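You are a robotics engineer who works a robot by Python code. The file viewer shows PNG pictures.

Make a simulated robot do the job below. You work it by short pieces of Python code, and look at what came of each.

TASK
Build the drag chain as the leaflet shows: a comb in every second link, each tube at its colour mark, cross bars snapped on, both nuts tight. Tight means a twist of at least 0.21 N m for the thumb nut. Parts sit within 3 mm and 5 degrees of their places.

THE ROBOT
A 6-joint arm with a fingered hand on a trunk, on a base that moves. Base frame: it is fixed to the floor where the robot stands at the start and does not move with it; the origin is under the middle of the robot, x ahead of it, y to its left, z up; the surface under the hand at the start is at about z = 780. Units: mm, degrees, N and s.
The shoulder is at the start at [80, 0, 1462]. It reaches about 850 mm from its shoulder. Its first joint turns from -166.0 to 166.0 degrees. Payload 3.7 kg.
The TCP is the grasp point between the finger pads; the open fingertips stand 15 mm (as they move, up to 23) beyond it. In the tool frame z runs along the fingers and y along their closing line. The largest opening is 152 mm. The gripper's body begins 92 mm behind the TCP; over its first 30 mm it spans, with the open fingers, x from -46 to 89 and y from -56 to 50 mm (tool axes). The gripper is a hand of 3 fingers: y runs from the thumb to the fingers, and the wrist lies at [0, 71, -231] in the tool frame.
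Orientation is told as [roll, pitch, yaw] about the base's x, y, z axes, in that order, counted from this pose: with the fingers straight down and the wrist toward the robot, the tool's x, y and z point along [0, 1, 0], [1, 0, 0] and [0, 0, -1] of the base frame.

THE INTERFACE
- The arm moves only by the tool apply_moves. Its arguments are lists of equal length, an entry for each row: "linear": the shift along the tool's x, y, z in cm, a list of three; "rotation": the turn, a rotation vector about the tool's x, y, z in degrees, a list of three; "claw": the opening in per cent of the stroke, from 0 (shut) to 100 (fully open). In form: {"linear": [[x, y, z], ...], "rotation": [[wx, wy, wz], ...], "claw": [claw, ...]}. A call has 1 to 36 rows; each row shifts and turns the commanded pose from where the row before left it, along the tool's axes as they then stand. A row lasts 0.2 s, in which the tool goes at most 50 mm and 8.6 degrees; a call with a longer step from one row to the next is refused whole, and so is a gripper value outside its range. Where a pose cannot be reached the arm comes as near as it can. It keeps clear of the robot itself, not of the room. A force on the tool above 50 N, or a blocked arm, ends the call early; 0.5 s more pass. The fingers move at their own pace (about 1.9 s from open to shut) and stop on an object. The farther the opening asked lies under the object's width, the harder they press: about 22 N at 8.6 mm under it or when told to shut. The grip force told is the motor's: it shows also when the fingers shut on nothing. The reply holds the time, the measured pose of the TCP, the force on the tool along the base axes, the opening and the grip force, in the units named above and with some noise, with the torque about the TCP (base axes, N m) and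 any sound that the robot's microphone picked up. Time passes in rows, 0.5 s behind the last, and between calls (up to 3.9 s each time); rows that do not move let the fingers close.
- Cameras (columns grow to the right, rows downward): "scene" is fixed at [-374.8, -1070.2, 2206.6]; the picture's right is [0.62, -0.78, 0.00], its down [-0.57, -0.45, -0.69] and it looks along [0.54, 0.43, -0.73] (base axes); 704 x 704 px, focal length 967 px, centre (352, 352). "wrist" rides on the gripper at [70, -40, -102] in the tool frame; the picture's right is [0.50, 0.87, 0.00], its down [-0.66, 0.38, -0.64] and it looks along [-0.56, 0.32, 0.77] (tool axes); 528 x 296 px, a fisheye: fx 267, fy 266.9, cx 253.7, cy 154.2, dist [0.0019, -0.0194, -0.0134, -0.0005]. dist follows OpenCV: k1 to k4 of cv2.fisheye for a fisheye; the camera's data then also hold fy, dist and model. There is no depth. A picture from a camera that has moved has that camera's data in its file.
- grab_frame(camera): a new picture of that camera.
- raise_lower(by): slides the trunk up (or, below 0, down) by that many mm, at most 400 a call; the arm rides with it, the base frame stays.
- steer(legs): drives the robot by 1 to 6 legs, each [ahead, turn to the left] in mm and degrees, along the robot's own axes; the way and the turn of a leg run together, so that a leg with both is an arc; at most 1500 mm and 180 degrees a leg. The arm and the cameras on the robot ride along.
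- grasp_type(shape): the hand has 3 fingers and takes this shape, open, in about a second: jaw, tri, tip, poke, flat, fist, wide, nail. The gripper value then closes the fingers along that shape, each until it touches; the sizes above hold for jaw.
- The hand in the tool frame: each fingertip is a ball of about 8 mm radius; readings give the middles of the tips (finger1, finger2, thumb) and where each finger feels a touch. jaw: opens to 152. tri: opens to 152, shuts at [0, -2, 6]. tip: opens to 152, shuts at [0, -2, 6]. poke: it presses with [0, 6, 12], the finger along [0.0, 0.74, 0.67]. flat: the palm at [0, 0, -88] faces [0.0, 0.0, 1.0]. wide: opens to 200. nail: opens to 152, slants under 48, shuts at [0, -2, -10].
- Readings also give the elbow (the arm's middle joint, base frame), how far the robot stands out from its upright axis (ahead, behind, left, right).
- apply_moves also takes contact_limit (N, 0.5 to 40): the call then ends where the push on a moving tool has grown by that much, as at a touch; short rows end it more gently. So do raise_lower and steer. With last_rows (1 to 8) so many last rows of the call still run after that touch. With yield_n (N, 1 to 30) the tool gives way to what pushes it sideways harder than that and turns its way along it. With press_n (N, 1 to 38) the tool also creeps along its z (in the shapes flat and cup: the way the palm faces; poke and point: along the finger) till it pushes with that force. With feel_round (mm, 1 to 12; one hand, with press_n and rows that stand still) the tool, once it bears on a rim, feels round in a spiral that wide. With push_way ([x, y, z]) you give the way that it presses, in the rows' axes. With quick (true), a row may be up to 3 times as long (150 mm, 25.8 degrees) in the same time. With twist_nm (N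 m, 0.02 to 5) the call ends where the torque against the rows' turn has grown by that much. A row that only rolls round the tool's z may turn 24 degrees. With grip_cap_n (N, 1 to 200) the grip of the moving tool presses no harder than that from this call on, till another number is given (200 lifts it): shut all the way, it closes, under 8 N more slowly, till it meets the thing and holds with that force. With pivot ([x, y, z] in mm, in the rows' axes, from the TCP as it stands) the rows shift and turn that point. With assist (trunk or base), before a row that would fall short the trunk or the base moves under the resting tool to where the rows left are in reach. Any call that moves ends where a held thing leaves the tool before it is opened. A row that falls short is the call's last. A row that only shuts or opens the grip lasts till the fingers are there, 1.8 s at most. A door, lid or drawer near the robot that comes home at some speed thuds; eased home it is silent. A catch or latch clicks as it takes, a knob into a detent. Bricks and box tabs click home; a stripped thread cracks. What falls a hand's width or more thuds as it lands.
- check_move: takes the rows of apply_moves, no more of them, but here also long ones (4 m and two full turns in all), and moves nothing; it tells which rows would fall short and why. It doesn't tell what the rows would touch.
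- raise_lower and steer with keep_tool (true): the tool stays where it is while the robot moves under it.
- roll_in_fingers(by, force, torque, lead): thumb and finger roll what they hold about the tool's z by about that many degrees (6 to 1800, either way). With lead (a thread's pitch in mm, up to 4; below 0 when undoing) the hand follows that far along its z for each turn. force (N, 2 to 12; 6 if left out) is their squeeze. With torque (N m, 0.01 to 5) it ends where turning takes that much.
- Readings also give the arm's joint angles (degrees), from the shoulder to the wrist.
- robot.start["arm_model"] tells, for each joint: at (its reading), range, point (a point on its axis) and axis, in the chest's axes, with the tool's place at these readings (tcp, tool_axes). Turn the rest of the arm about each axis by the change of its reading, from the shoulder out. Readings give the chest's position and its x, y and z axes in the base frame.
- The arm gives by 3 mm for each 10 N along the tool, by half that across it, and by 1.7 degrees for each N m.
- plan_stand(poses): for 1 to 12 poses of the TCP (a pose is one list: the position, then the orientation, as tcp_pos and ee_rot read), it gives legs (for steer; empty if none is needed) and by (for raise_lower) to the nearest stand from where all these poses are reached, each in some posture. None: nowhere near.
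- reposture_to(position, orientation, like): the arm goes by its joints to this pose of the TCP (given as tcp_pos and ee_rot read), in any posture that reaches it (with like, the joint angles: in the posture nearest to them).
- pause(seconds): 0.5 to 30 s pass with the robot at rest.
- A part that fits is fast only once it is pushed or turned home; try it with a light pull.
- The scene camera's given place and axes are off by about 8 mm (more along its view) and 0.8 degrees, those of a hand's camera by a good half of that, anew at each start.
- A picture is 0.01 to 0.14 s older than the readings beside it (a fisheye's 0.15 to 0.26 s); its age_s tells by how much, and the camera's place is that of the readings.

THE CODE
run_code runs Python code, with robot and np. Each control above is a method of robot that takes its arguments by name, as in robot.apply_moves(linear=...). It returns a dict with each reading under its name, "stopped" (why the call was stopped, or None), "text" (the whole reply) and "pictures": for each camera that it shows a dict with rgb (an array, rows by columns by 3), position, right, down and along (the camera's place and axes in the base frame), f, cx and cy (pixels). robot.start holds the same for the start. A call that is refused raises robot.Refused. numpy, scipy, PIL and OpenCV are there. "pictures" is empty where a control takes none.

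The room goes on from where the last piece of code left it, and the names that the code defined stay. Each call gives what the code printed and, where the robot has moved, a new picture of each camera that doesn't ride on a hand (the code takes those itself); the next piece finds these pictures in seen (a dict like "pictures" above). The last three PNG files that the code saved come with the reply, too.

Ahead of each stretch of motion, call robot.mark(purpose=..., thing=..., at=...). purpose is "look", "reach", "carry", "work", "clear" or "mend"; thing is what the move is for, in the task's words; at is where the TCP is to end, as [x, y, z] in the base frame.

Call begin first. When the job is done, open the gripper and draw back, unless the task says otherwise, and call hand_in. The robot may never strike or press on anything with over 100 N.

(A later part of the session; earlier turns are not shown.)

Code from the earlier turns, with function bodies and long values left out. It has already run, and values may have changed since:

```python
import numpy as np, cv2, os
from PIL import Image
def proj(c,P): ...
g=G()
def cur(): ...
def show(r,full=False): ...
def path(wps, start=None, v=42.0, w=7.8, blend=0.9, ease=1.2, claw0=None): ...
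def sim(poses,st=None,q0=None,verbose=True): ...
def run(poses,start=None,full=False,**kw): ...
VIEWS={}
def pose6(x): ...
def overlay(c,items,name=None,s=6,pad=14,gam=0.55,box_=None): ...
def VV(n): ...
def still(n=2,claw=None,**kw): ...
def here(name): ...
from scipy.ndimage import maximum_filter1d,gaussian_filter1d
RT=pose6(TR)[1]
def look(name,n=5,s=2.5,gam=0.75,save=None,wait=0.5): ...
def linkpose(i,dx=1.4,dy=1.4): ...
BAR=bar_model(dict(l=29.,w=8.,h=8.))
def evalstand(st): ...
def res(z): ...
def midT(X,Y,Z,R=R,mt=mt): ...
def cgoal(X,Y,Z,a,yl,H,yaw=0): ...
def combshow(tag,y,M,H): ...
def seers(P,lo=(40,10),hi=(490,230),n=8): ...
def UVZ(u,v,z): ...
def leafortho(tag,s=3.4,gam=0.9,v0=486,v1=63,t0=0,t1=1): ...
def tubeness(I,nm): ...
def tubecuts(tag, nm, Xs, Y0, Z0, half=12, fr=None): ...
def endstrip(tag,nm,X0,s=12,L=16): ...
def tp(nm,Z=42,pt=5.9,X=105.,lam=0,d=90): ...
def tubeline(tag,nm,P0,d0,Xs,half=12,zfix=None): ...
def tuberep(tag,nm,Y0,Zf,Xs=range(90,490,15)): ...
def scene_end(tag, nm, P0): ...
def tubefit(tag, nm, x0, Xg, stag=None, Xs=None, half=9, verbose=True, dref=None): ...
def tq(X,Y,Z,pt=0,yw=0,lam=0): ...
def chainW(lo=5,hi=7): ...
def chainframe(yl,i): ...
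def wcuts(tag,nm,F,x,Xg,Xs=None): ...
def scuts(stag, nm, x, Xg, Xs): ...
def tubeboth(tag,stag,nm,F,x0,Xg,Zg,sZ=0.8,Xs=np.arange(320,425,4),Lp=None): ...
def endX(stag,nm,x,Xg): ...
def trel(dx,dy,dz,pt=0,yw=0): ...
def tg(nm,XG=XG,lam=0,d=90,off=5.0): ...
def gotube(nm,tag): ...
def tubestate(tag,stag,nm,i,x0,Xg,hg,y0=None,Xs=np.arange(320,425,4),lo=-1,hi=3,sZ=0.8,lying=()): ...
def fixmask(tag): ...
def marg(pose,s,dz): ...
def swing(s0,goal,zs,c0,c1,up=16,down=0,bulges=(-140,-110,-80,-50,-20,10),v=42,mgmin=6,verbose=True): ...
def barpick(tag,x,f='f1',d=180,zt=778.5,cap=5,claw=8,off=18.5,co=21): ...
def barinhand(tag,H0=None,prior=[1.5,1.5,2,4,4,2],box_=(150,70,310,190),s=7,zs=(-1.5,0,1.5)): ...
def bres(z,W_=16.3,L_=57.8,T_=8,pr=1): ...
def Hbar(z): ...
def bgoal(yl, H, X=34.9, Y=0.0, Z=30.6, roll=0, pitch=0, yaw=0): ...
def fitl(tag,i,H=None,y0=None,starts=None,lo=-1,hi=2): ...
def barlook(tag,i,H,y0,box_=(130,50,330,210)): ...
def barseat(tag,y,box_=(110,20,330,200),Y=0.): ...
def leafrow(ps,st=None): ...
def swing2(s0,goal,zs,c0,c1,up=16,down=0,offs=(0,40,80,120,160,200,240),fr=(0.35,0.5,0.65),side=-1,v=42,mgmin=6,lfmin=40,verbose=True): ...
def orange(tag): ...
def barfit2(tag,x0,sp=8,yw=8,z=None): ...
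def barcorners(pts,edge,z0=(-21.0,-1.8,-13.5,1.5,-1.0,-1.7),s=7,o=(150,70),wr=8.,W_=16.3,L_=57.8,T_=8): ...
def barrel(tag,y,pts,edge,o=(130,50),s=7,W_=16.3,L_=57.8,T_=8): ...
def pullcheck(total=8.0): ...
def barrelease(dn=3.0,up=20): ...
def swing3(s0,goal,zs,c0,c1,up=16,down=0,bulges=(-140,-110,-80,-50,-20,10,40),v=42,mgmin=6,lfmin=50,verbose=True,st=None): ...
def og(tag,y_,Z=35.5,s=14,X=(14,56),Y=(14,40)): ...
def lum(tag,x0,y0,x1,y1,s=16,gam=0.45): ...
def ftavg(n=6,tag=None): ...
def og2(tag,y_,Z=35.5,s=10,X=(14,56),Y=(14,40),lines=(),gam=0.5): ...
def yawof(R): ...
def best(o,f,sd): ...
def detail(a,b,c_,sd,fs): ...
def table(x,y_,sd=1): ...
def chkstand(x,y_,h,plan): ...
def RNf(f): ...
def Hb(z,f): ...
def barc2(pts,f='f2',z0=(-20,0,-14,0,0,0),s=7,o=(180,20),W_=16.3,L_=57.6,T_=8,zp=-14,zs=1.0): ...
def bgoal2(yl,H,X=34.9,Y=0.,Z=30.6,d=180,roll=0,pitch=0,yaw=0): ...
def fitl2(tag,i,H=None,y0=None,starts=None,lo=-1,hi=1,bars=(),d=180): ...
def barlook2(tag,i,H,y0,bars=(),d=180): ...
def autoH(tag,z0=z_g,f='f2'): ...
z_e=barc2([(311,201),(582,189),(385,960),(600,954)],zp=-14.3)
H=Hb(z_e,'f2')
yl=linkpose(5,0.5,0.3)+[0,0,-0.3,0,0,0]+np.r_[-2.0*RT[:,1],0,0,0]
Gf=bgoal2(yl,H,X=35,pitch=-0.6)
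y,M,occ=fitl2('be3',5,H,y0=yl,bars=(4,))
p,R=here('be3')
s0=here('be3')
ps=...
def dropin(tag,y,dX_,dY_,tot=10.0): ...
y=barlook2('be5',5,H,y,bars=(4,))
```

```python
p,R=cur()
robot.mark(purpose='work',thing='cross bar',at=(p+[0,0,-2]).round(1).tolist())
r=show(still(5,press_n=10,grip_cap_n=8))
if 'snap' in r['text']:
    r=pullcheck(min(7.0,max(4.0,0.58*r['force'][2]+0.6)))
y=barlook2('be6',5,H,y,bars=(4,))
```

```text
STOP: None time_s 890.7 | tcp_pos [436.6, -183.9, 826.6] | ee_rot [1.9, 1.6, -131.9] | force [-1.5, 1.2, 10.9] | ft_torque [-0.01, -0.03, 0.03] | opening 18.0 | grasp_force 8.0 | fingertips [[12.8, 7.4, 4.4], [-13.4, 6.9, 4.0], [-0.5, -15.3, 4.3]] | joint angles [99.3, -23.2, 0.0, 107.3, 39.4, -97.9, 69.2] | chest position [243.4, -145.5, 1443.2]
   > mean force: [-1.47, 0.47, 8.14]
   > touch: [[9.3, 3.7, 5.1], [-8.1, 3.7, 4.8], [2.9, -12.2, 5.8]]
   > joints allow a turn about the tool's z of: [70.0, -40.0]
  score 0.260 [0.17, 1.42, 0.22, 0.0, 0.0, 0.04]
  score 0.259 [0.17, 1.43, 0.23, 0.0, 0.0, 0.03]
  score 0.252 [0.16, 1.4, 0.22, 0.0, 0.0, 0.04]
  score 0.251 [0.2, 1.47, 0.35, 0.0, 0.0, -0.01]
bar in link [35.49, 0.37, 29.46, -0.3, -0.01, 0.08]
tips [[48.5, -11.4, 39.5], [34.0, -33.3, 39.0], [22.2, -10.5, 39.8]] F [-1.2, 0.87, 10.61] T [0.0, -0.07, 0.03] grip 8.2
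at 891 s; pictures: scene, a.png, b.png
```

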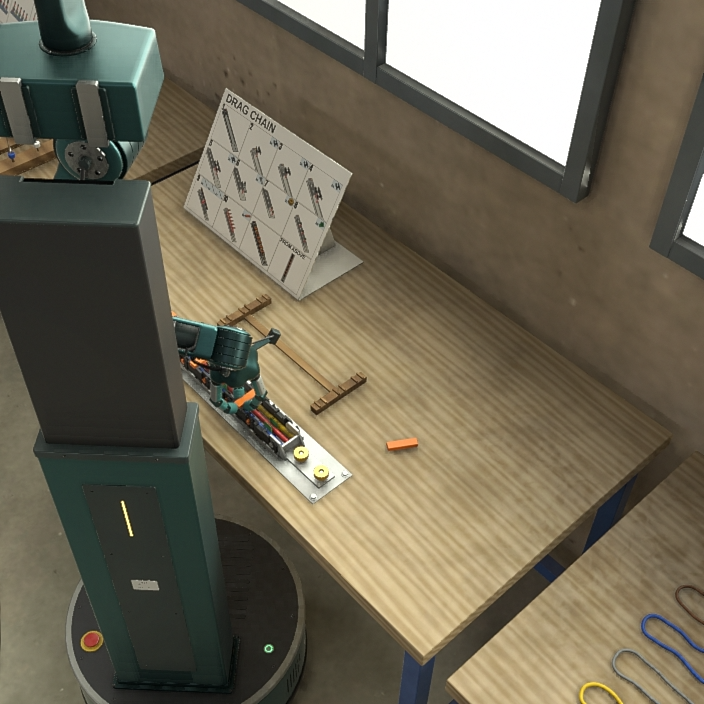

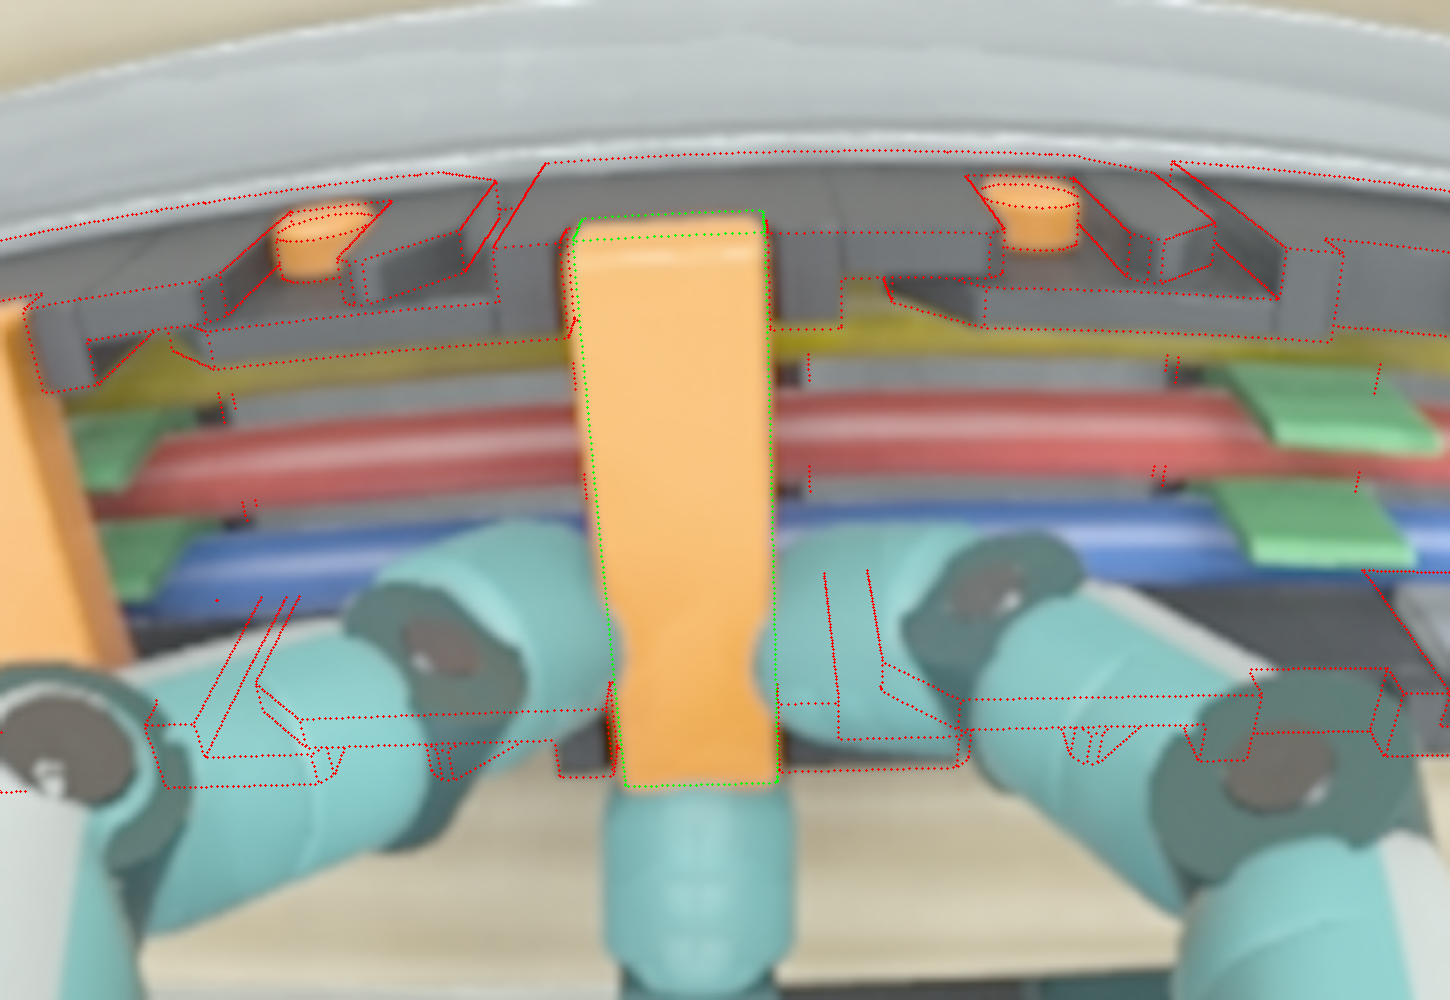

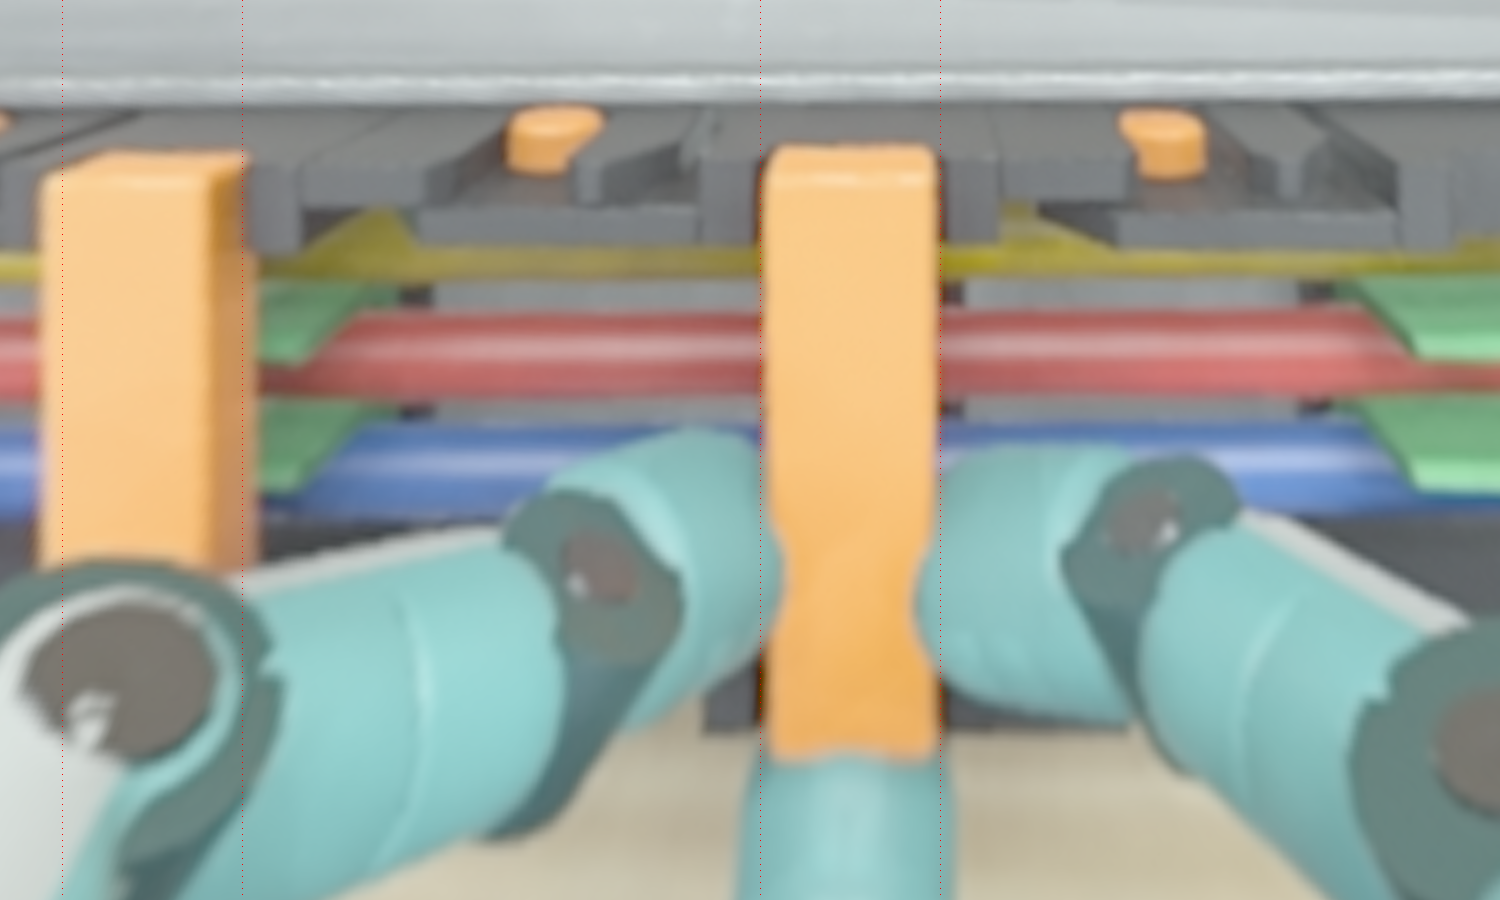

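```python
s0=here('be6'); p,R=s0; ty,Qy=pose6(y)
robot.mark(purpose='mend',thing='cross bar',at=(p+Qy@[0,-1.0,-1]).round(1).tolist())
ds=[(0,0,2.0),(0,0,4.0),(0,-0.2,5.5),(0,-0.7,5.9),(0,-1.0,5.9)]
r=run([(p+Qy@np.array(d),R,8) for d in ds],start=s0)
y=barlook2('be7',5,H,y,bars=(4,))
```

```text
STOP: None time_s 892.7 | tcp_pos [435.6, -184.9, 827.9] | ee_rot [1.7, 1.5, -132.0] | force [-0.7, 0.6, -0.5] | ft_torque [0.01, -0.02, 0.03] | opening 19.3 | grasp_force 7.9 | fingertips [[12.8, 7.4, 4.4], [-13.4, 6.9, 4.0], [0.1, -16.5, 4.9]] | joint angles [99.4, -23.3, 0.0, 108.0, 39.3, -98.4, 69.6] | chest position [244.9, -147.3, 1443.4]
   > touch: [[10.1, 3.2, 4.9], [-7.7, 4.1, 4.9], [2.8, -11.9, 4.6]]
   > joints allow a turn about the tool's z of: [70.0, -30.0]
  score 0.264 [-0.3, -0.15, 0.73, 0.0, 0.0, -0.1]
  score 0.262 [-0.32, -0.09, 0.67, 0.0, 0.0, -0.15]
  score 0.260 [-0.29, -0.18, 0.76, 0.0, 0.0, -0.09]
  score 0.259 [-0.32, -0.15, 0.72, 0.0, 0.0, -0.1]
bar in link [35.52, -0.22, 31.64, -0.51, -0.09, 0.09]
tips [[48.5, -12.0, 41.8], [34.1, -33.9, 41.3], [21.5, -9.9, 41.5]] F [-0.29, 0.49, 0.13] T [-0.01, -0.02, 0.03] grip 7.5
at 893 s; pictures: scene, a.png, b.png
```

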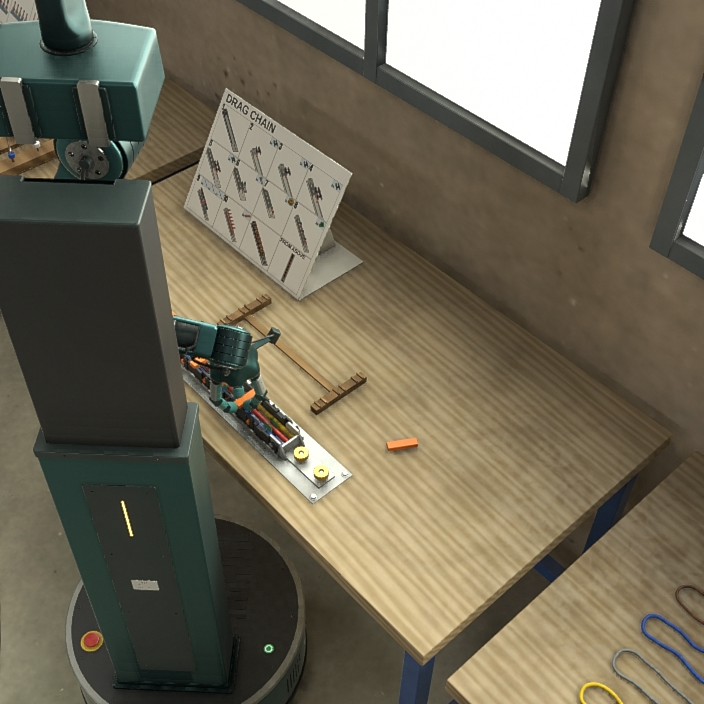

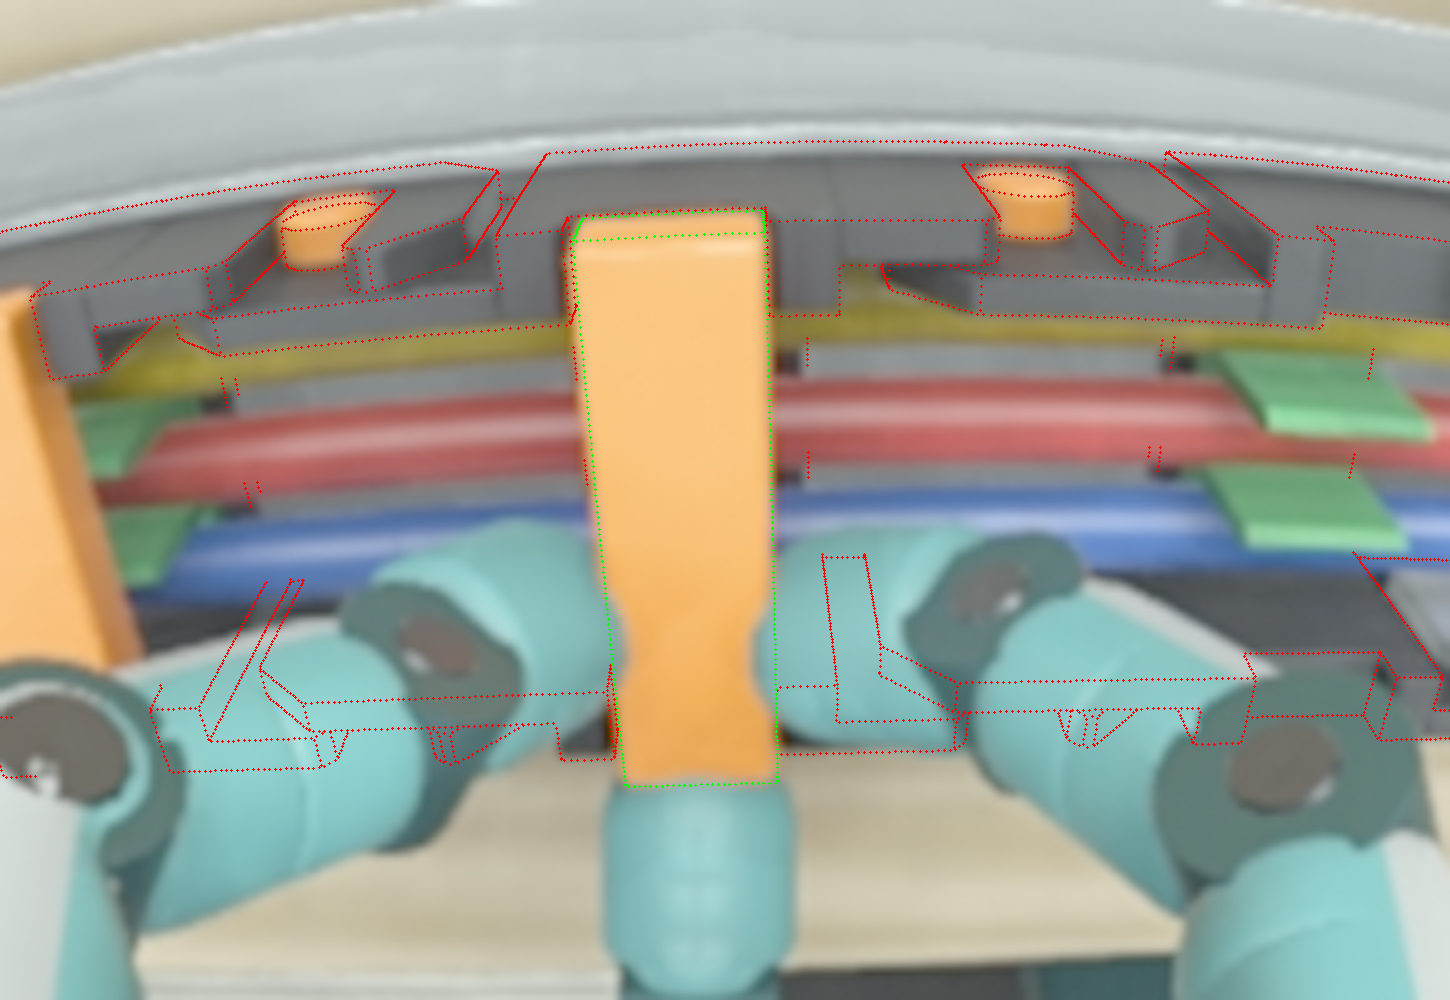

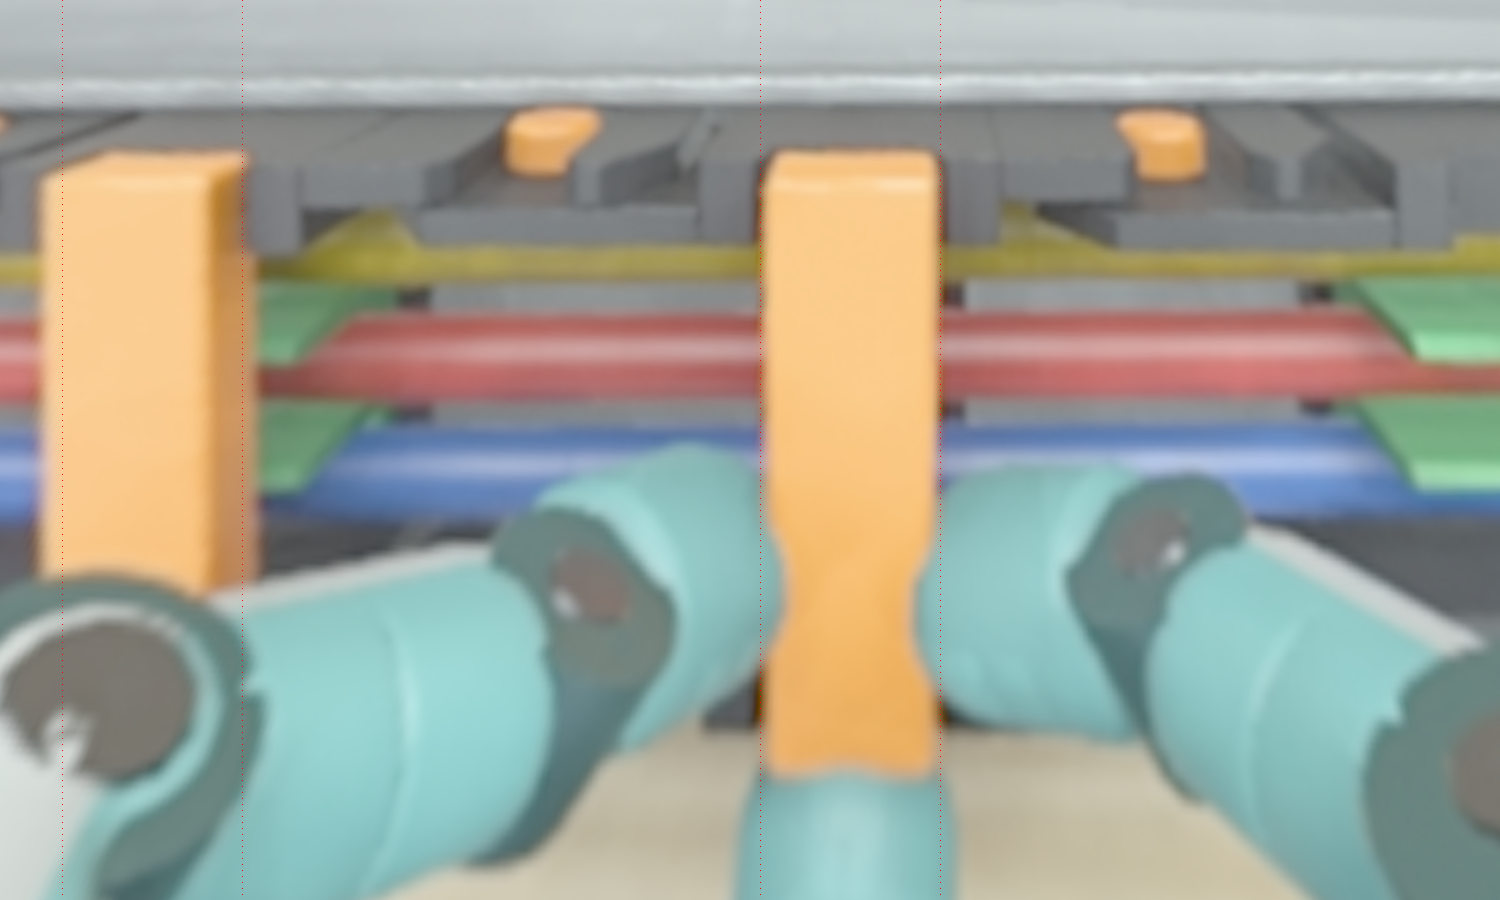

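```python
p,R=cur(); ty,Qy=pose6(y)
robot.mark(purpose='work',thing='cross bar',at=(p+[0,0,-4]).round(1).tolist())
v=(R.T@Qy@np.array([0,-0.35,0])/10).tolist()
r=show(robot.apply_moves(linear=[v]+[[0,0,0]]*5,rotation=[[0,0,0]]*6,claw=[8]*6,press_n=10))
y=barlook2('be8',5,H,y,bars=(4,))
```

```text
STOP: None time_s 894.9 | tcp_pos [435.7, -184.5, 825.7] | ee_rot [1.9, 1.6, -131.8] | force [-0.6, 1.1, 9.6] | ft_torque [0.0, 0.01, 0.05] | opening 18.8 | grasp_force 7.3 | fingertips [[12.8, 7.4, 4.4], [-13.4, 6.9, 4.0], [0.1, -16.4, 5.4]] | joint angles [99.4, -23.2, 0.0, 107.3, 39.4, -97.9, 69.0] | chest position [244.2, -145.7, 1442.7]
   > mean force: [-0.73, 1.37, 8.95]
   > touch: [[10.5, 3.4, 4.9], [-7.6, 3.8, 5.0], [2.6, -12.2, 4.7]]
   > joints allow a turn about the tool's z of: [70.0, -40.0]
  score 0.263 [1.34, -0.47, -0.31, 0.0, 0.0, 0.03]
  score 0.263 [1.34, -0.36, -0.3, 0.0, 0.0, -0.03]
  score 0.259 [1.4, -0.4, -0.31, 0.0, 0.0, 0.0]
  score 0.259 [1.37, -0.32, -0.28, 0.0, 0.0, -0.03]
bar in link [35.63, 0.01, 28.75, -0.3, -0.02, 0.1]
tips [[48.6, -11.8, 38.8], [34.2, -33.7, 38.3], [20.9, -9.5, 38.5]] F [-0.81, 1.25, 9.85] T [0.04, -0.04, 0.03] grip 7.8
at 895 s; pictures: scene, a.png, b.png
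```

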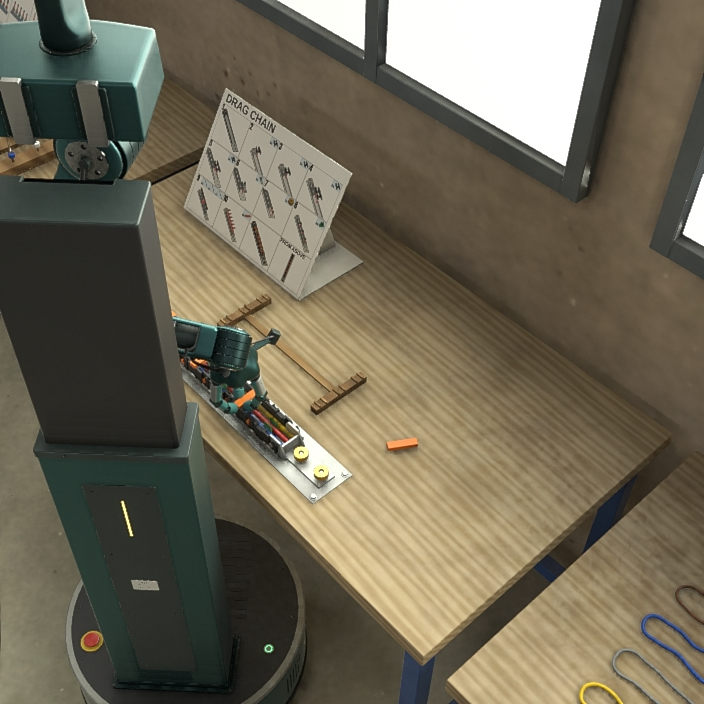

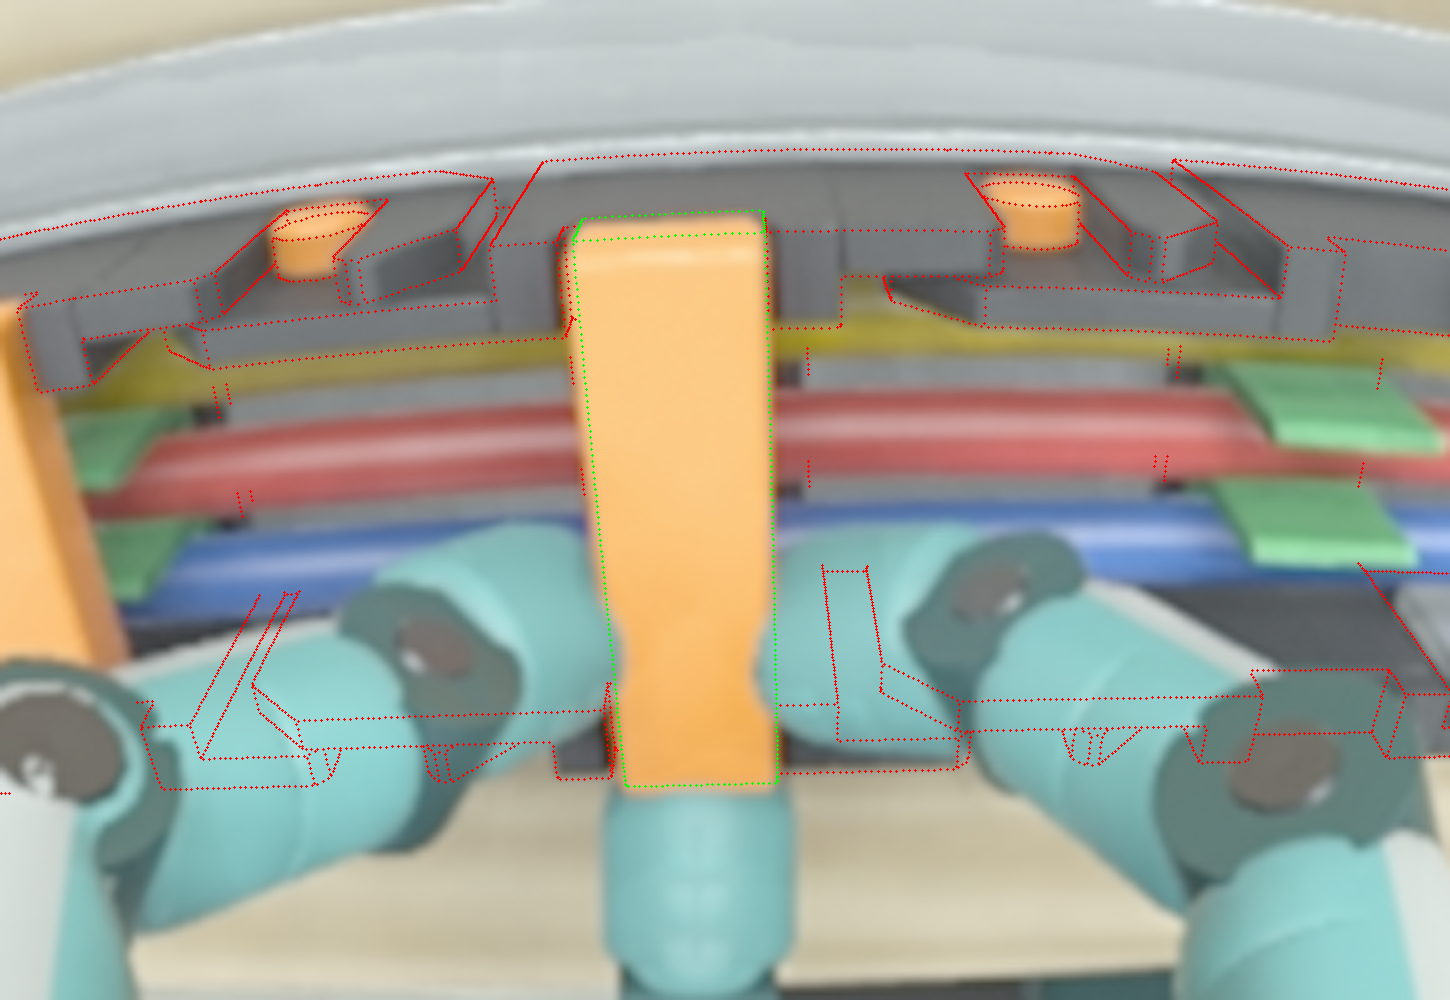

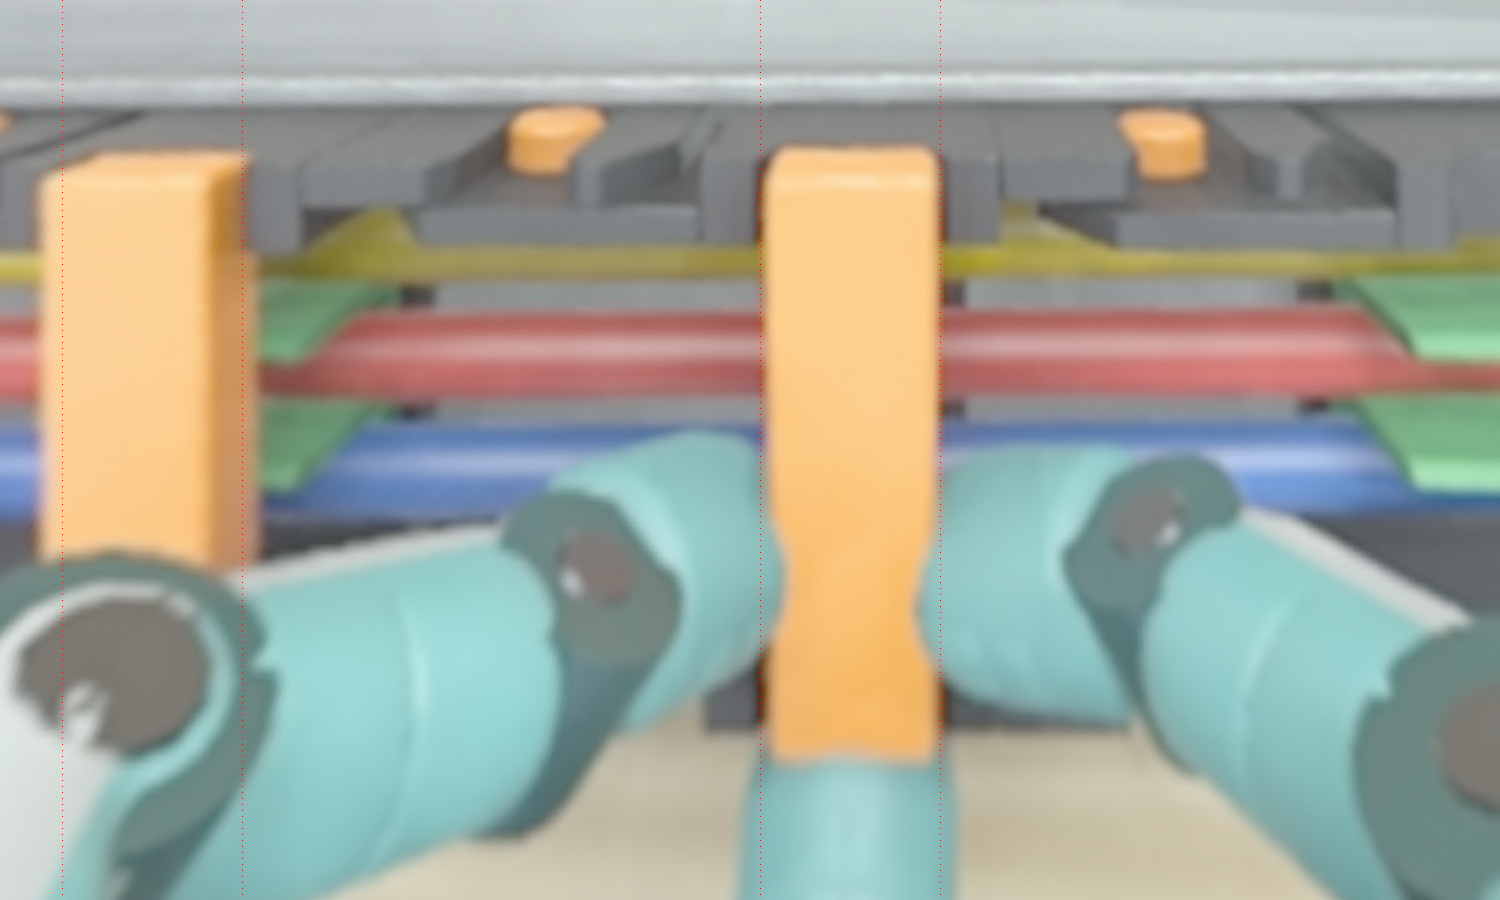

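```python
r=show(still(5,press_n=17,grip_cap_n=12))
y=barlook2('be9',5,H,y,bars=(4,))
```

```text
STOP: None time_s 896.9 | tcp_pos [435.4, -183.6, 824.7] | ee_rot [2.0, 1.7, -131.9] | force [-1.2, 0.5, 17.1] | ft_torque [-0.01, -0.1, 0.07] | opening 19.8 | grasp_force 11.7 | fingertips [[14.0, 6.4, 4.1], [-11.3, 7.2, 4.5], [-0.4, -16.2, 5.2]] | joint angles [99.5, -23.1, 0.0, 106.9, 39.4, -97.7, 68.7] | chest position [243.7, -145.6, 1442.7]
   > mean force: [-1.14, 1.18, 14.82]
   > touch: [[10.4, 4.3, 5.4], [-6.5, 4.1, 4.5], [3.7, -11.6, 5.4]]
   > joints allow a turn about the tool's z of: [70.0, -40.0]
  score 0.262 [-0.11, 0.43, -0.75, 0.0, 0.0, 0.05]
  score 0.261 [-0.13, 0.49, -0.63, 0.0, 0.0, 0.0]
  score 0.261 [-0.09, 0.37, -0.49, 0.0, 0.0, 0.07]
  score 0.256 [-0.13, 0.43, -0.56, 0.0, 0.0, 0.02]
bar in link [35.45, -0.05, 27.97, -0.17, -0.04, 0.16]
tips [[48.1, -11.6, 37.3], [35.4, -32.1, 37.0], [21.4, -10.4, 37.4]] F [-1.19, 1.2, 15.85] T [0.0, -0.04, 0.06] grip 12.6
at 897 s; pictures: scene, a.png, b.png
```

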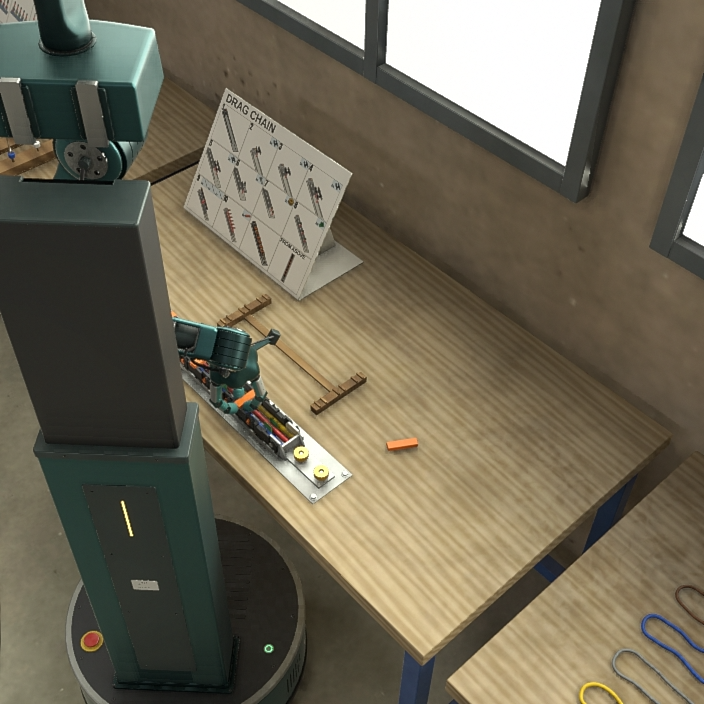

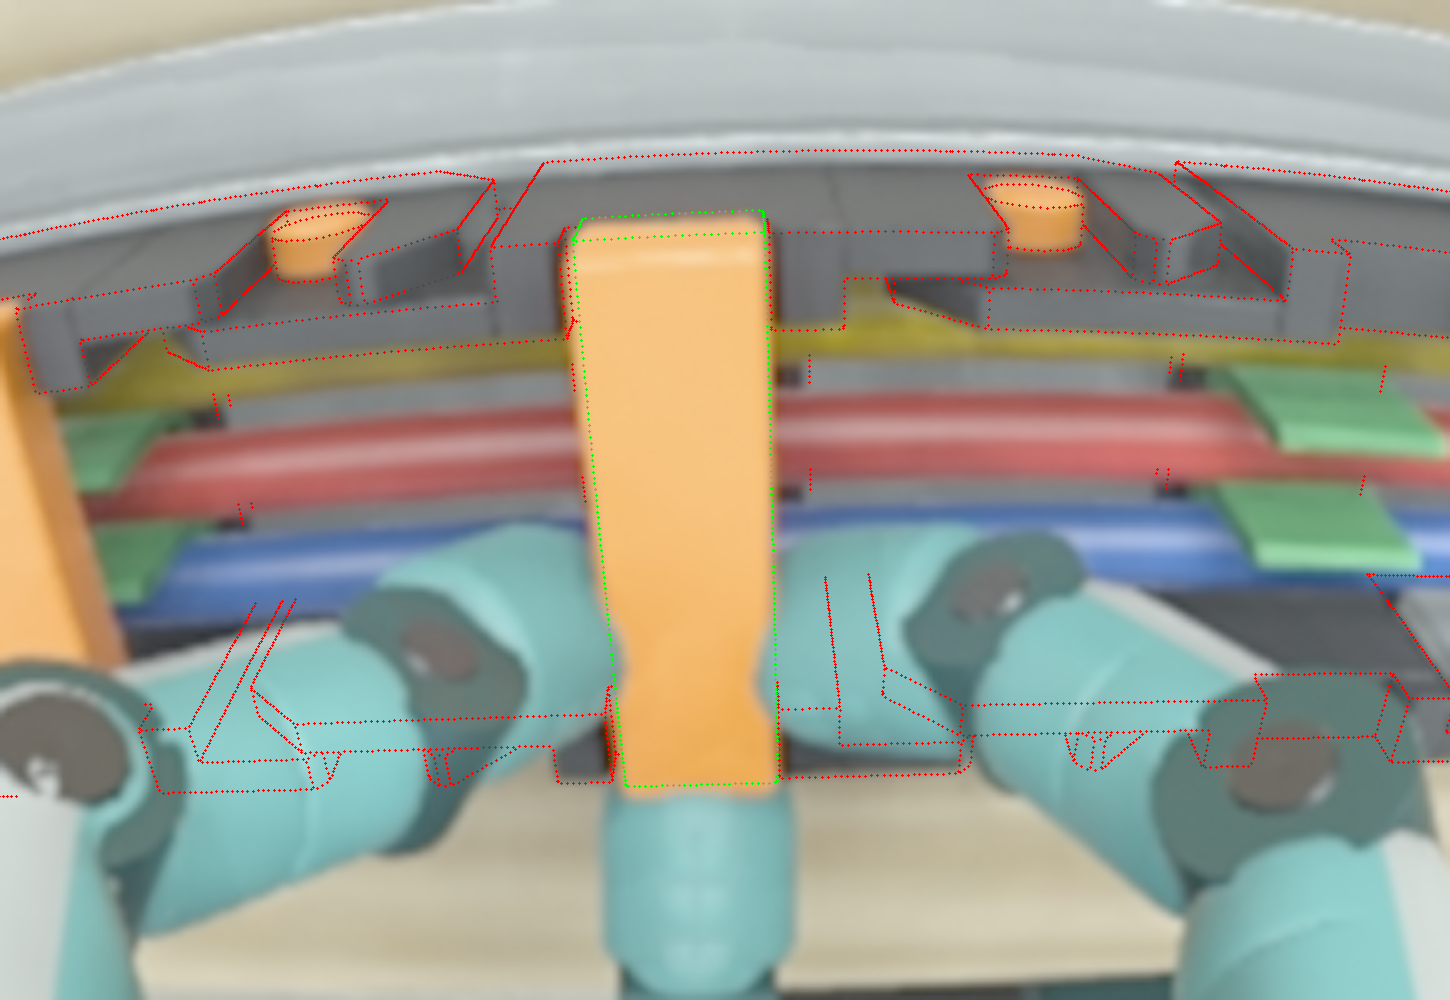

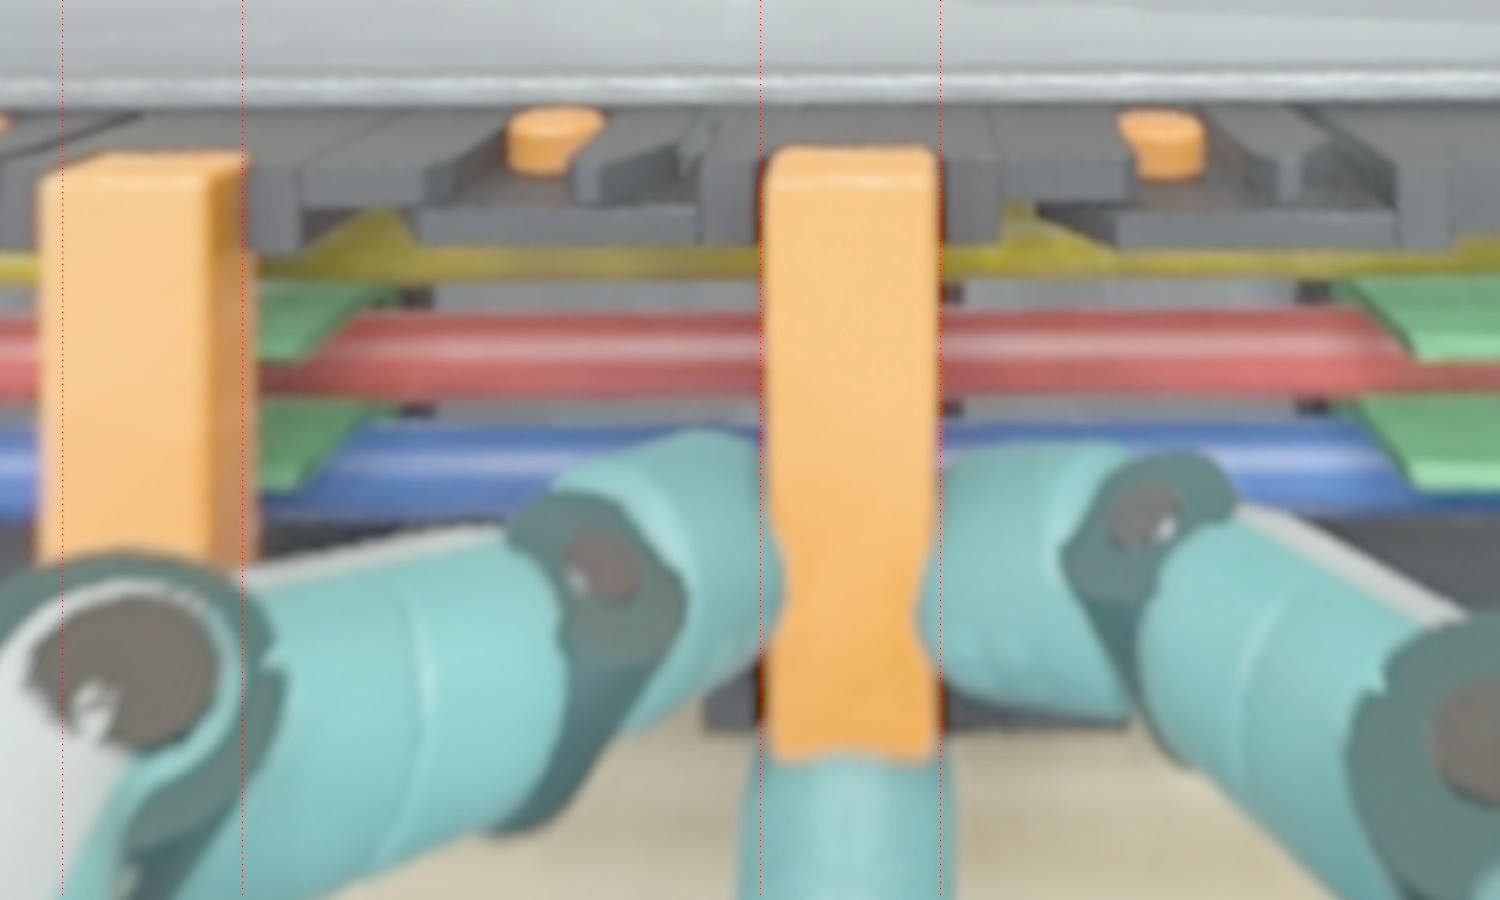

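```python
s0=here('be9'); p,R=s0; ty,Qy=pose6(y)
robot.mark(purpose='mend',thing='cross bar',at=(p+Qy@[0,-1.5,0]).round(1).tolist())
ds=[(0,0,2.8),(0,0,5.6),(0,-0.1,8.0),(0,-0.7,9.2),(0,-1.5,9.3)]
r=run([(p+Qy@np.array(d),R,8) for d in ds],start=s0,grip_cap_n=8)
y=barlook2('be10',5,H,y,bars=(4,))
def yprof(tag,y_):
    ty,Qy=pose6(y_); ys=np.arange(36,-40,-0.05); out=[]
    def prof(x0,x1):
        xs=np.linspace(x0,x1,12); P=ty+np.stack(np.broadcast_arrays(xs[None,:],ys[:,None],35.5),-1)@Qy.T; uv=proj(VV(tag),P).astype(np.float32)
        return cv2.remap(VIEWS[tag]['rgb'].astype(np.float32),uv[...,0],uv[...,1],cv2.INTER_CUBIC).mean(1)
    def edge(v,lo,hi,sg):
        d=gaussian_filter1d(v,5,order=1)*sg; m=(ys<hi)&(ys>lo); return ys[m][np.argmax(d[m])]
    b=prof(30,40); fb=edge(b[:,0],25,33,1); c1=prof(27.5,29.5); c2=prof(40.5,42.5); ge=np.mean([edge(c_[:,0]-c_[:,2],-38,-27,-1) for c_ in (c1,c2)])
    L=prof(21,25).mean(1); R_=prof(45,49).mean(1)
    inn=np.mean([edge(v[:,0]-v[:,2],18,23,1) for v in (prof(21,25),prof(45,49))]); nb=np.mean([edge(v,-31,-25,1) for v in (L,R_)])
    print(tag,'free bottom %.2f  far boss inner %.2f -> %.2f | grip top %.2f near boss %.2f -> %.2f'%(fb,inn,fb-inn,ge,nb,ge-nb))
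for t,i,b_ in (('bg5',4,3),('bg6',4,3),('bg7',4,3),('be5',5,4),('be6',5,4),('be7',5,4),('be8',5,4),('be9',5,4),('be10',5,4)):
    import io,contextlib
    with contextlib.redirect_stdout(io.StringIO()): y_,_,_=fitl2(t,i,None,y0=y+np.r_[69.7*(i-5)*RT[:,0],0,0,0],bars=(b_,i),starts=[(dx,dy,0) for dx in (-1,1) for dy in (-1.5,0,1.5)])
    yprof(t,y_)
```

```text
STOP: None time_s 898.9 | tcp_pos [435.7, -184.7, 828.5] | ee_rot [2.0, 1.7, -131.8] | force [0.8, 0.0, 0.3] | ft_torque [-0.01, 0.0, 0.03] | opening 18.1 | grasp_force 8.2 | fingertips [[13.3, 8.1, 5.7], [-12.4, 6.4, 6.1], [-0.4, -16.2, 5.2]] | joint angles [100.1, -23.5, 0.0, 107.9, 39.4, -98.6, 68.5] | chest position [245.3, -146.5, 1444.5]
   > touch: [[9.7, 4.0, 6.4], [-6.3, 3.6, 6.2], [2.4, -10.7, 4.6]]
   > joints allow a turn about the tool's z of: [70.0, -30.0]
  score 0.285 [-1.6, -1.07, 0.99, 0.0, 0.0, 0.04]
  score 0.284 [-1.5, -1.08, 1.03, 0.0, 0.0, 0.04]
  score 0.283 [-1.59, -1.06, 1.18, 0.0, 0.0, 0.02]
  score 0.283 [-1.55, -1.0, 1.3, 0.0, 0.0, -0.0]
bar in link [35.44, -1.09, 30.93, -0.23, -0.16, 0.17]
tips [[49.3, -12.8, 39.7], [34.1, -33.6, 38.4], [21.4, -11.4, 40.4]] F [0.31, 0.45, -0.24] T [-0.02, 0.01, 0.04] grip 8.2
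bg5 free bottom 29.75  far boss inner 20.03 -> 9.72 | grip top -31.32 near boss -28.62 -> -2.70
bg6 free bottom 29.85  far boss inner 19.95 -> 9.90 | grip top -31.77 near boss -28.62 -> -3.15
bg7 free bottom 30.05  far boss inner 19.98 -> 10.07 | grip top -32.15 near boss -29.10 -> -3.05
be5 free bottom 30.25  far boss inner 20.45 -> 9.80 | grip top -30.77 near boss -28.25 -> -2.52
be6 free bottom 30.35  far boss inner 20.38 -> 9.97 | grip top -30.87 near boss -28.50 -> -2.37
be7 free bottom 29.70  far boss inner 20.30 -> 9.40 | grip top -32.37 near boss -28.40 -> -3.97
be8 free bottom 30.05  far boss inner 20.30 -> 9.75 | grip top -31.02 near boss -28.40 -> -2.62
be9 free bottom 30.20  far boss inner 20.35 -> 9.85 | grip top -30.80 near boss -28.60 -> -2.20
be10 free bottom 29.20  far boss inner 19.80 -> 9.40 | grip top -32.60 near boss -28.90 -> -3.70
at 899 s; pictures: scene, a.png, b.png
```

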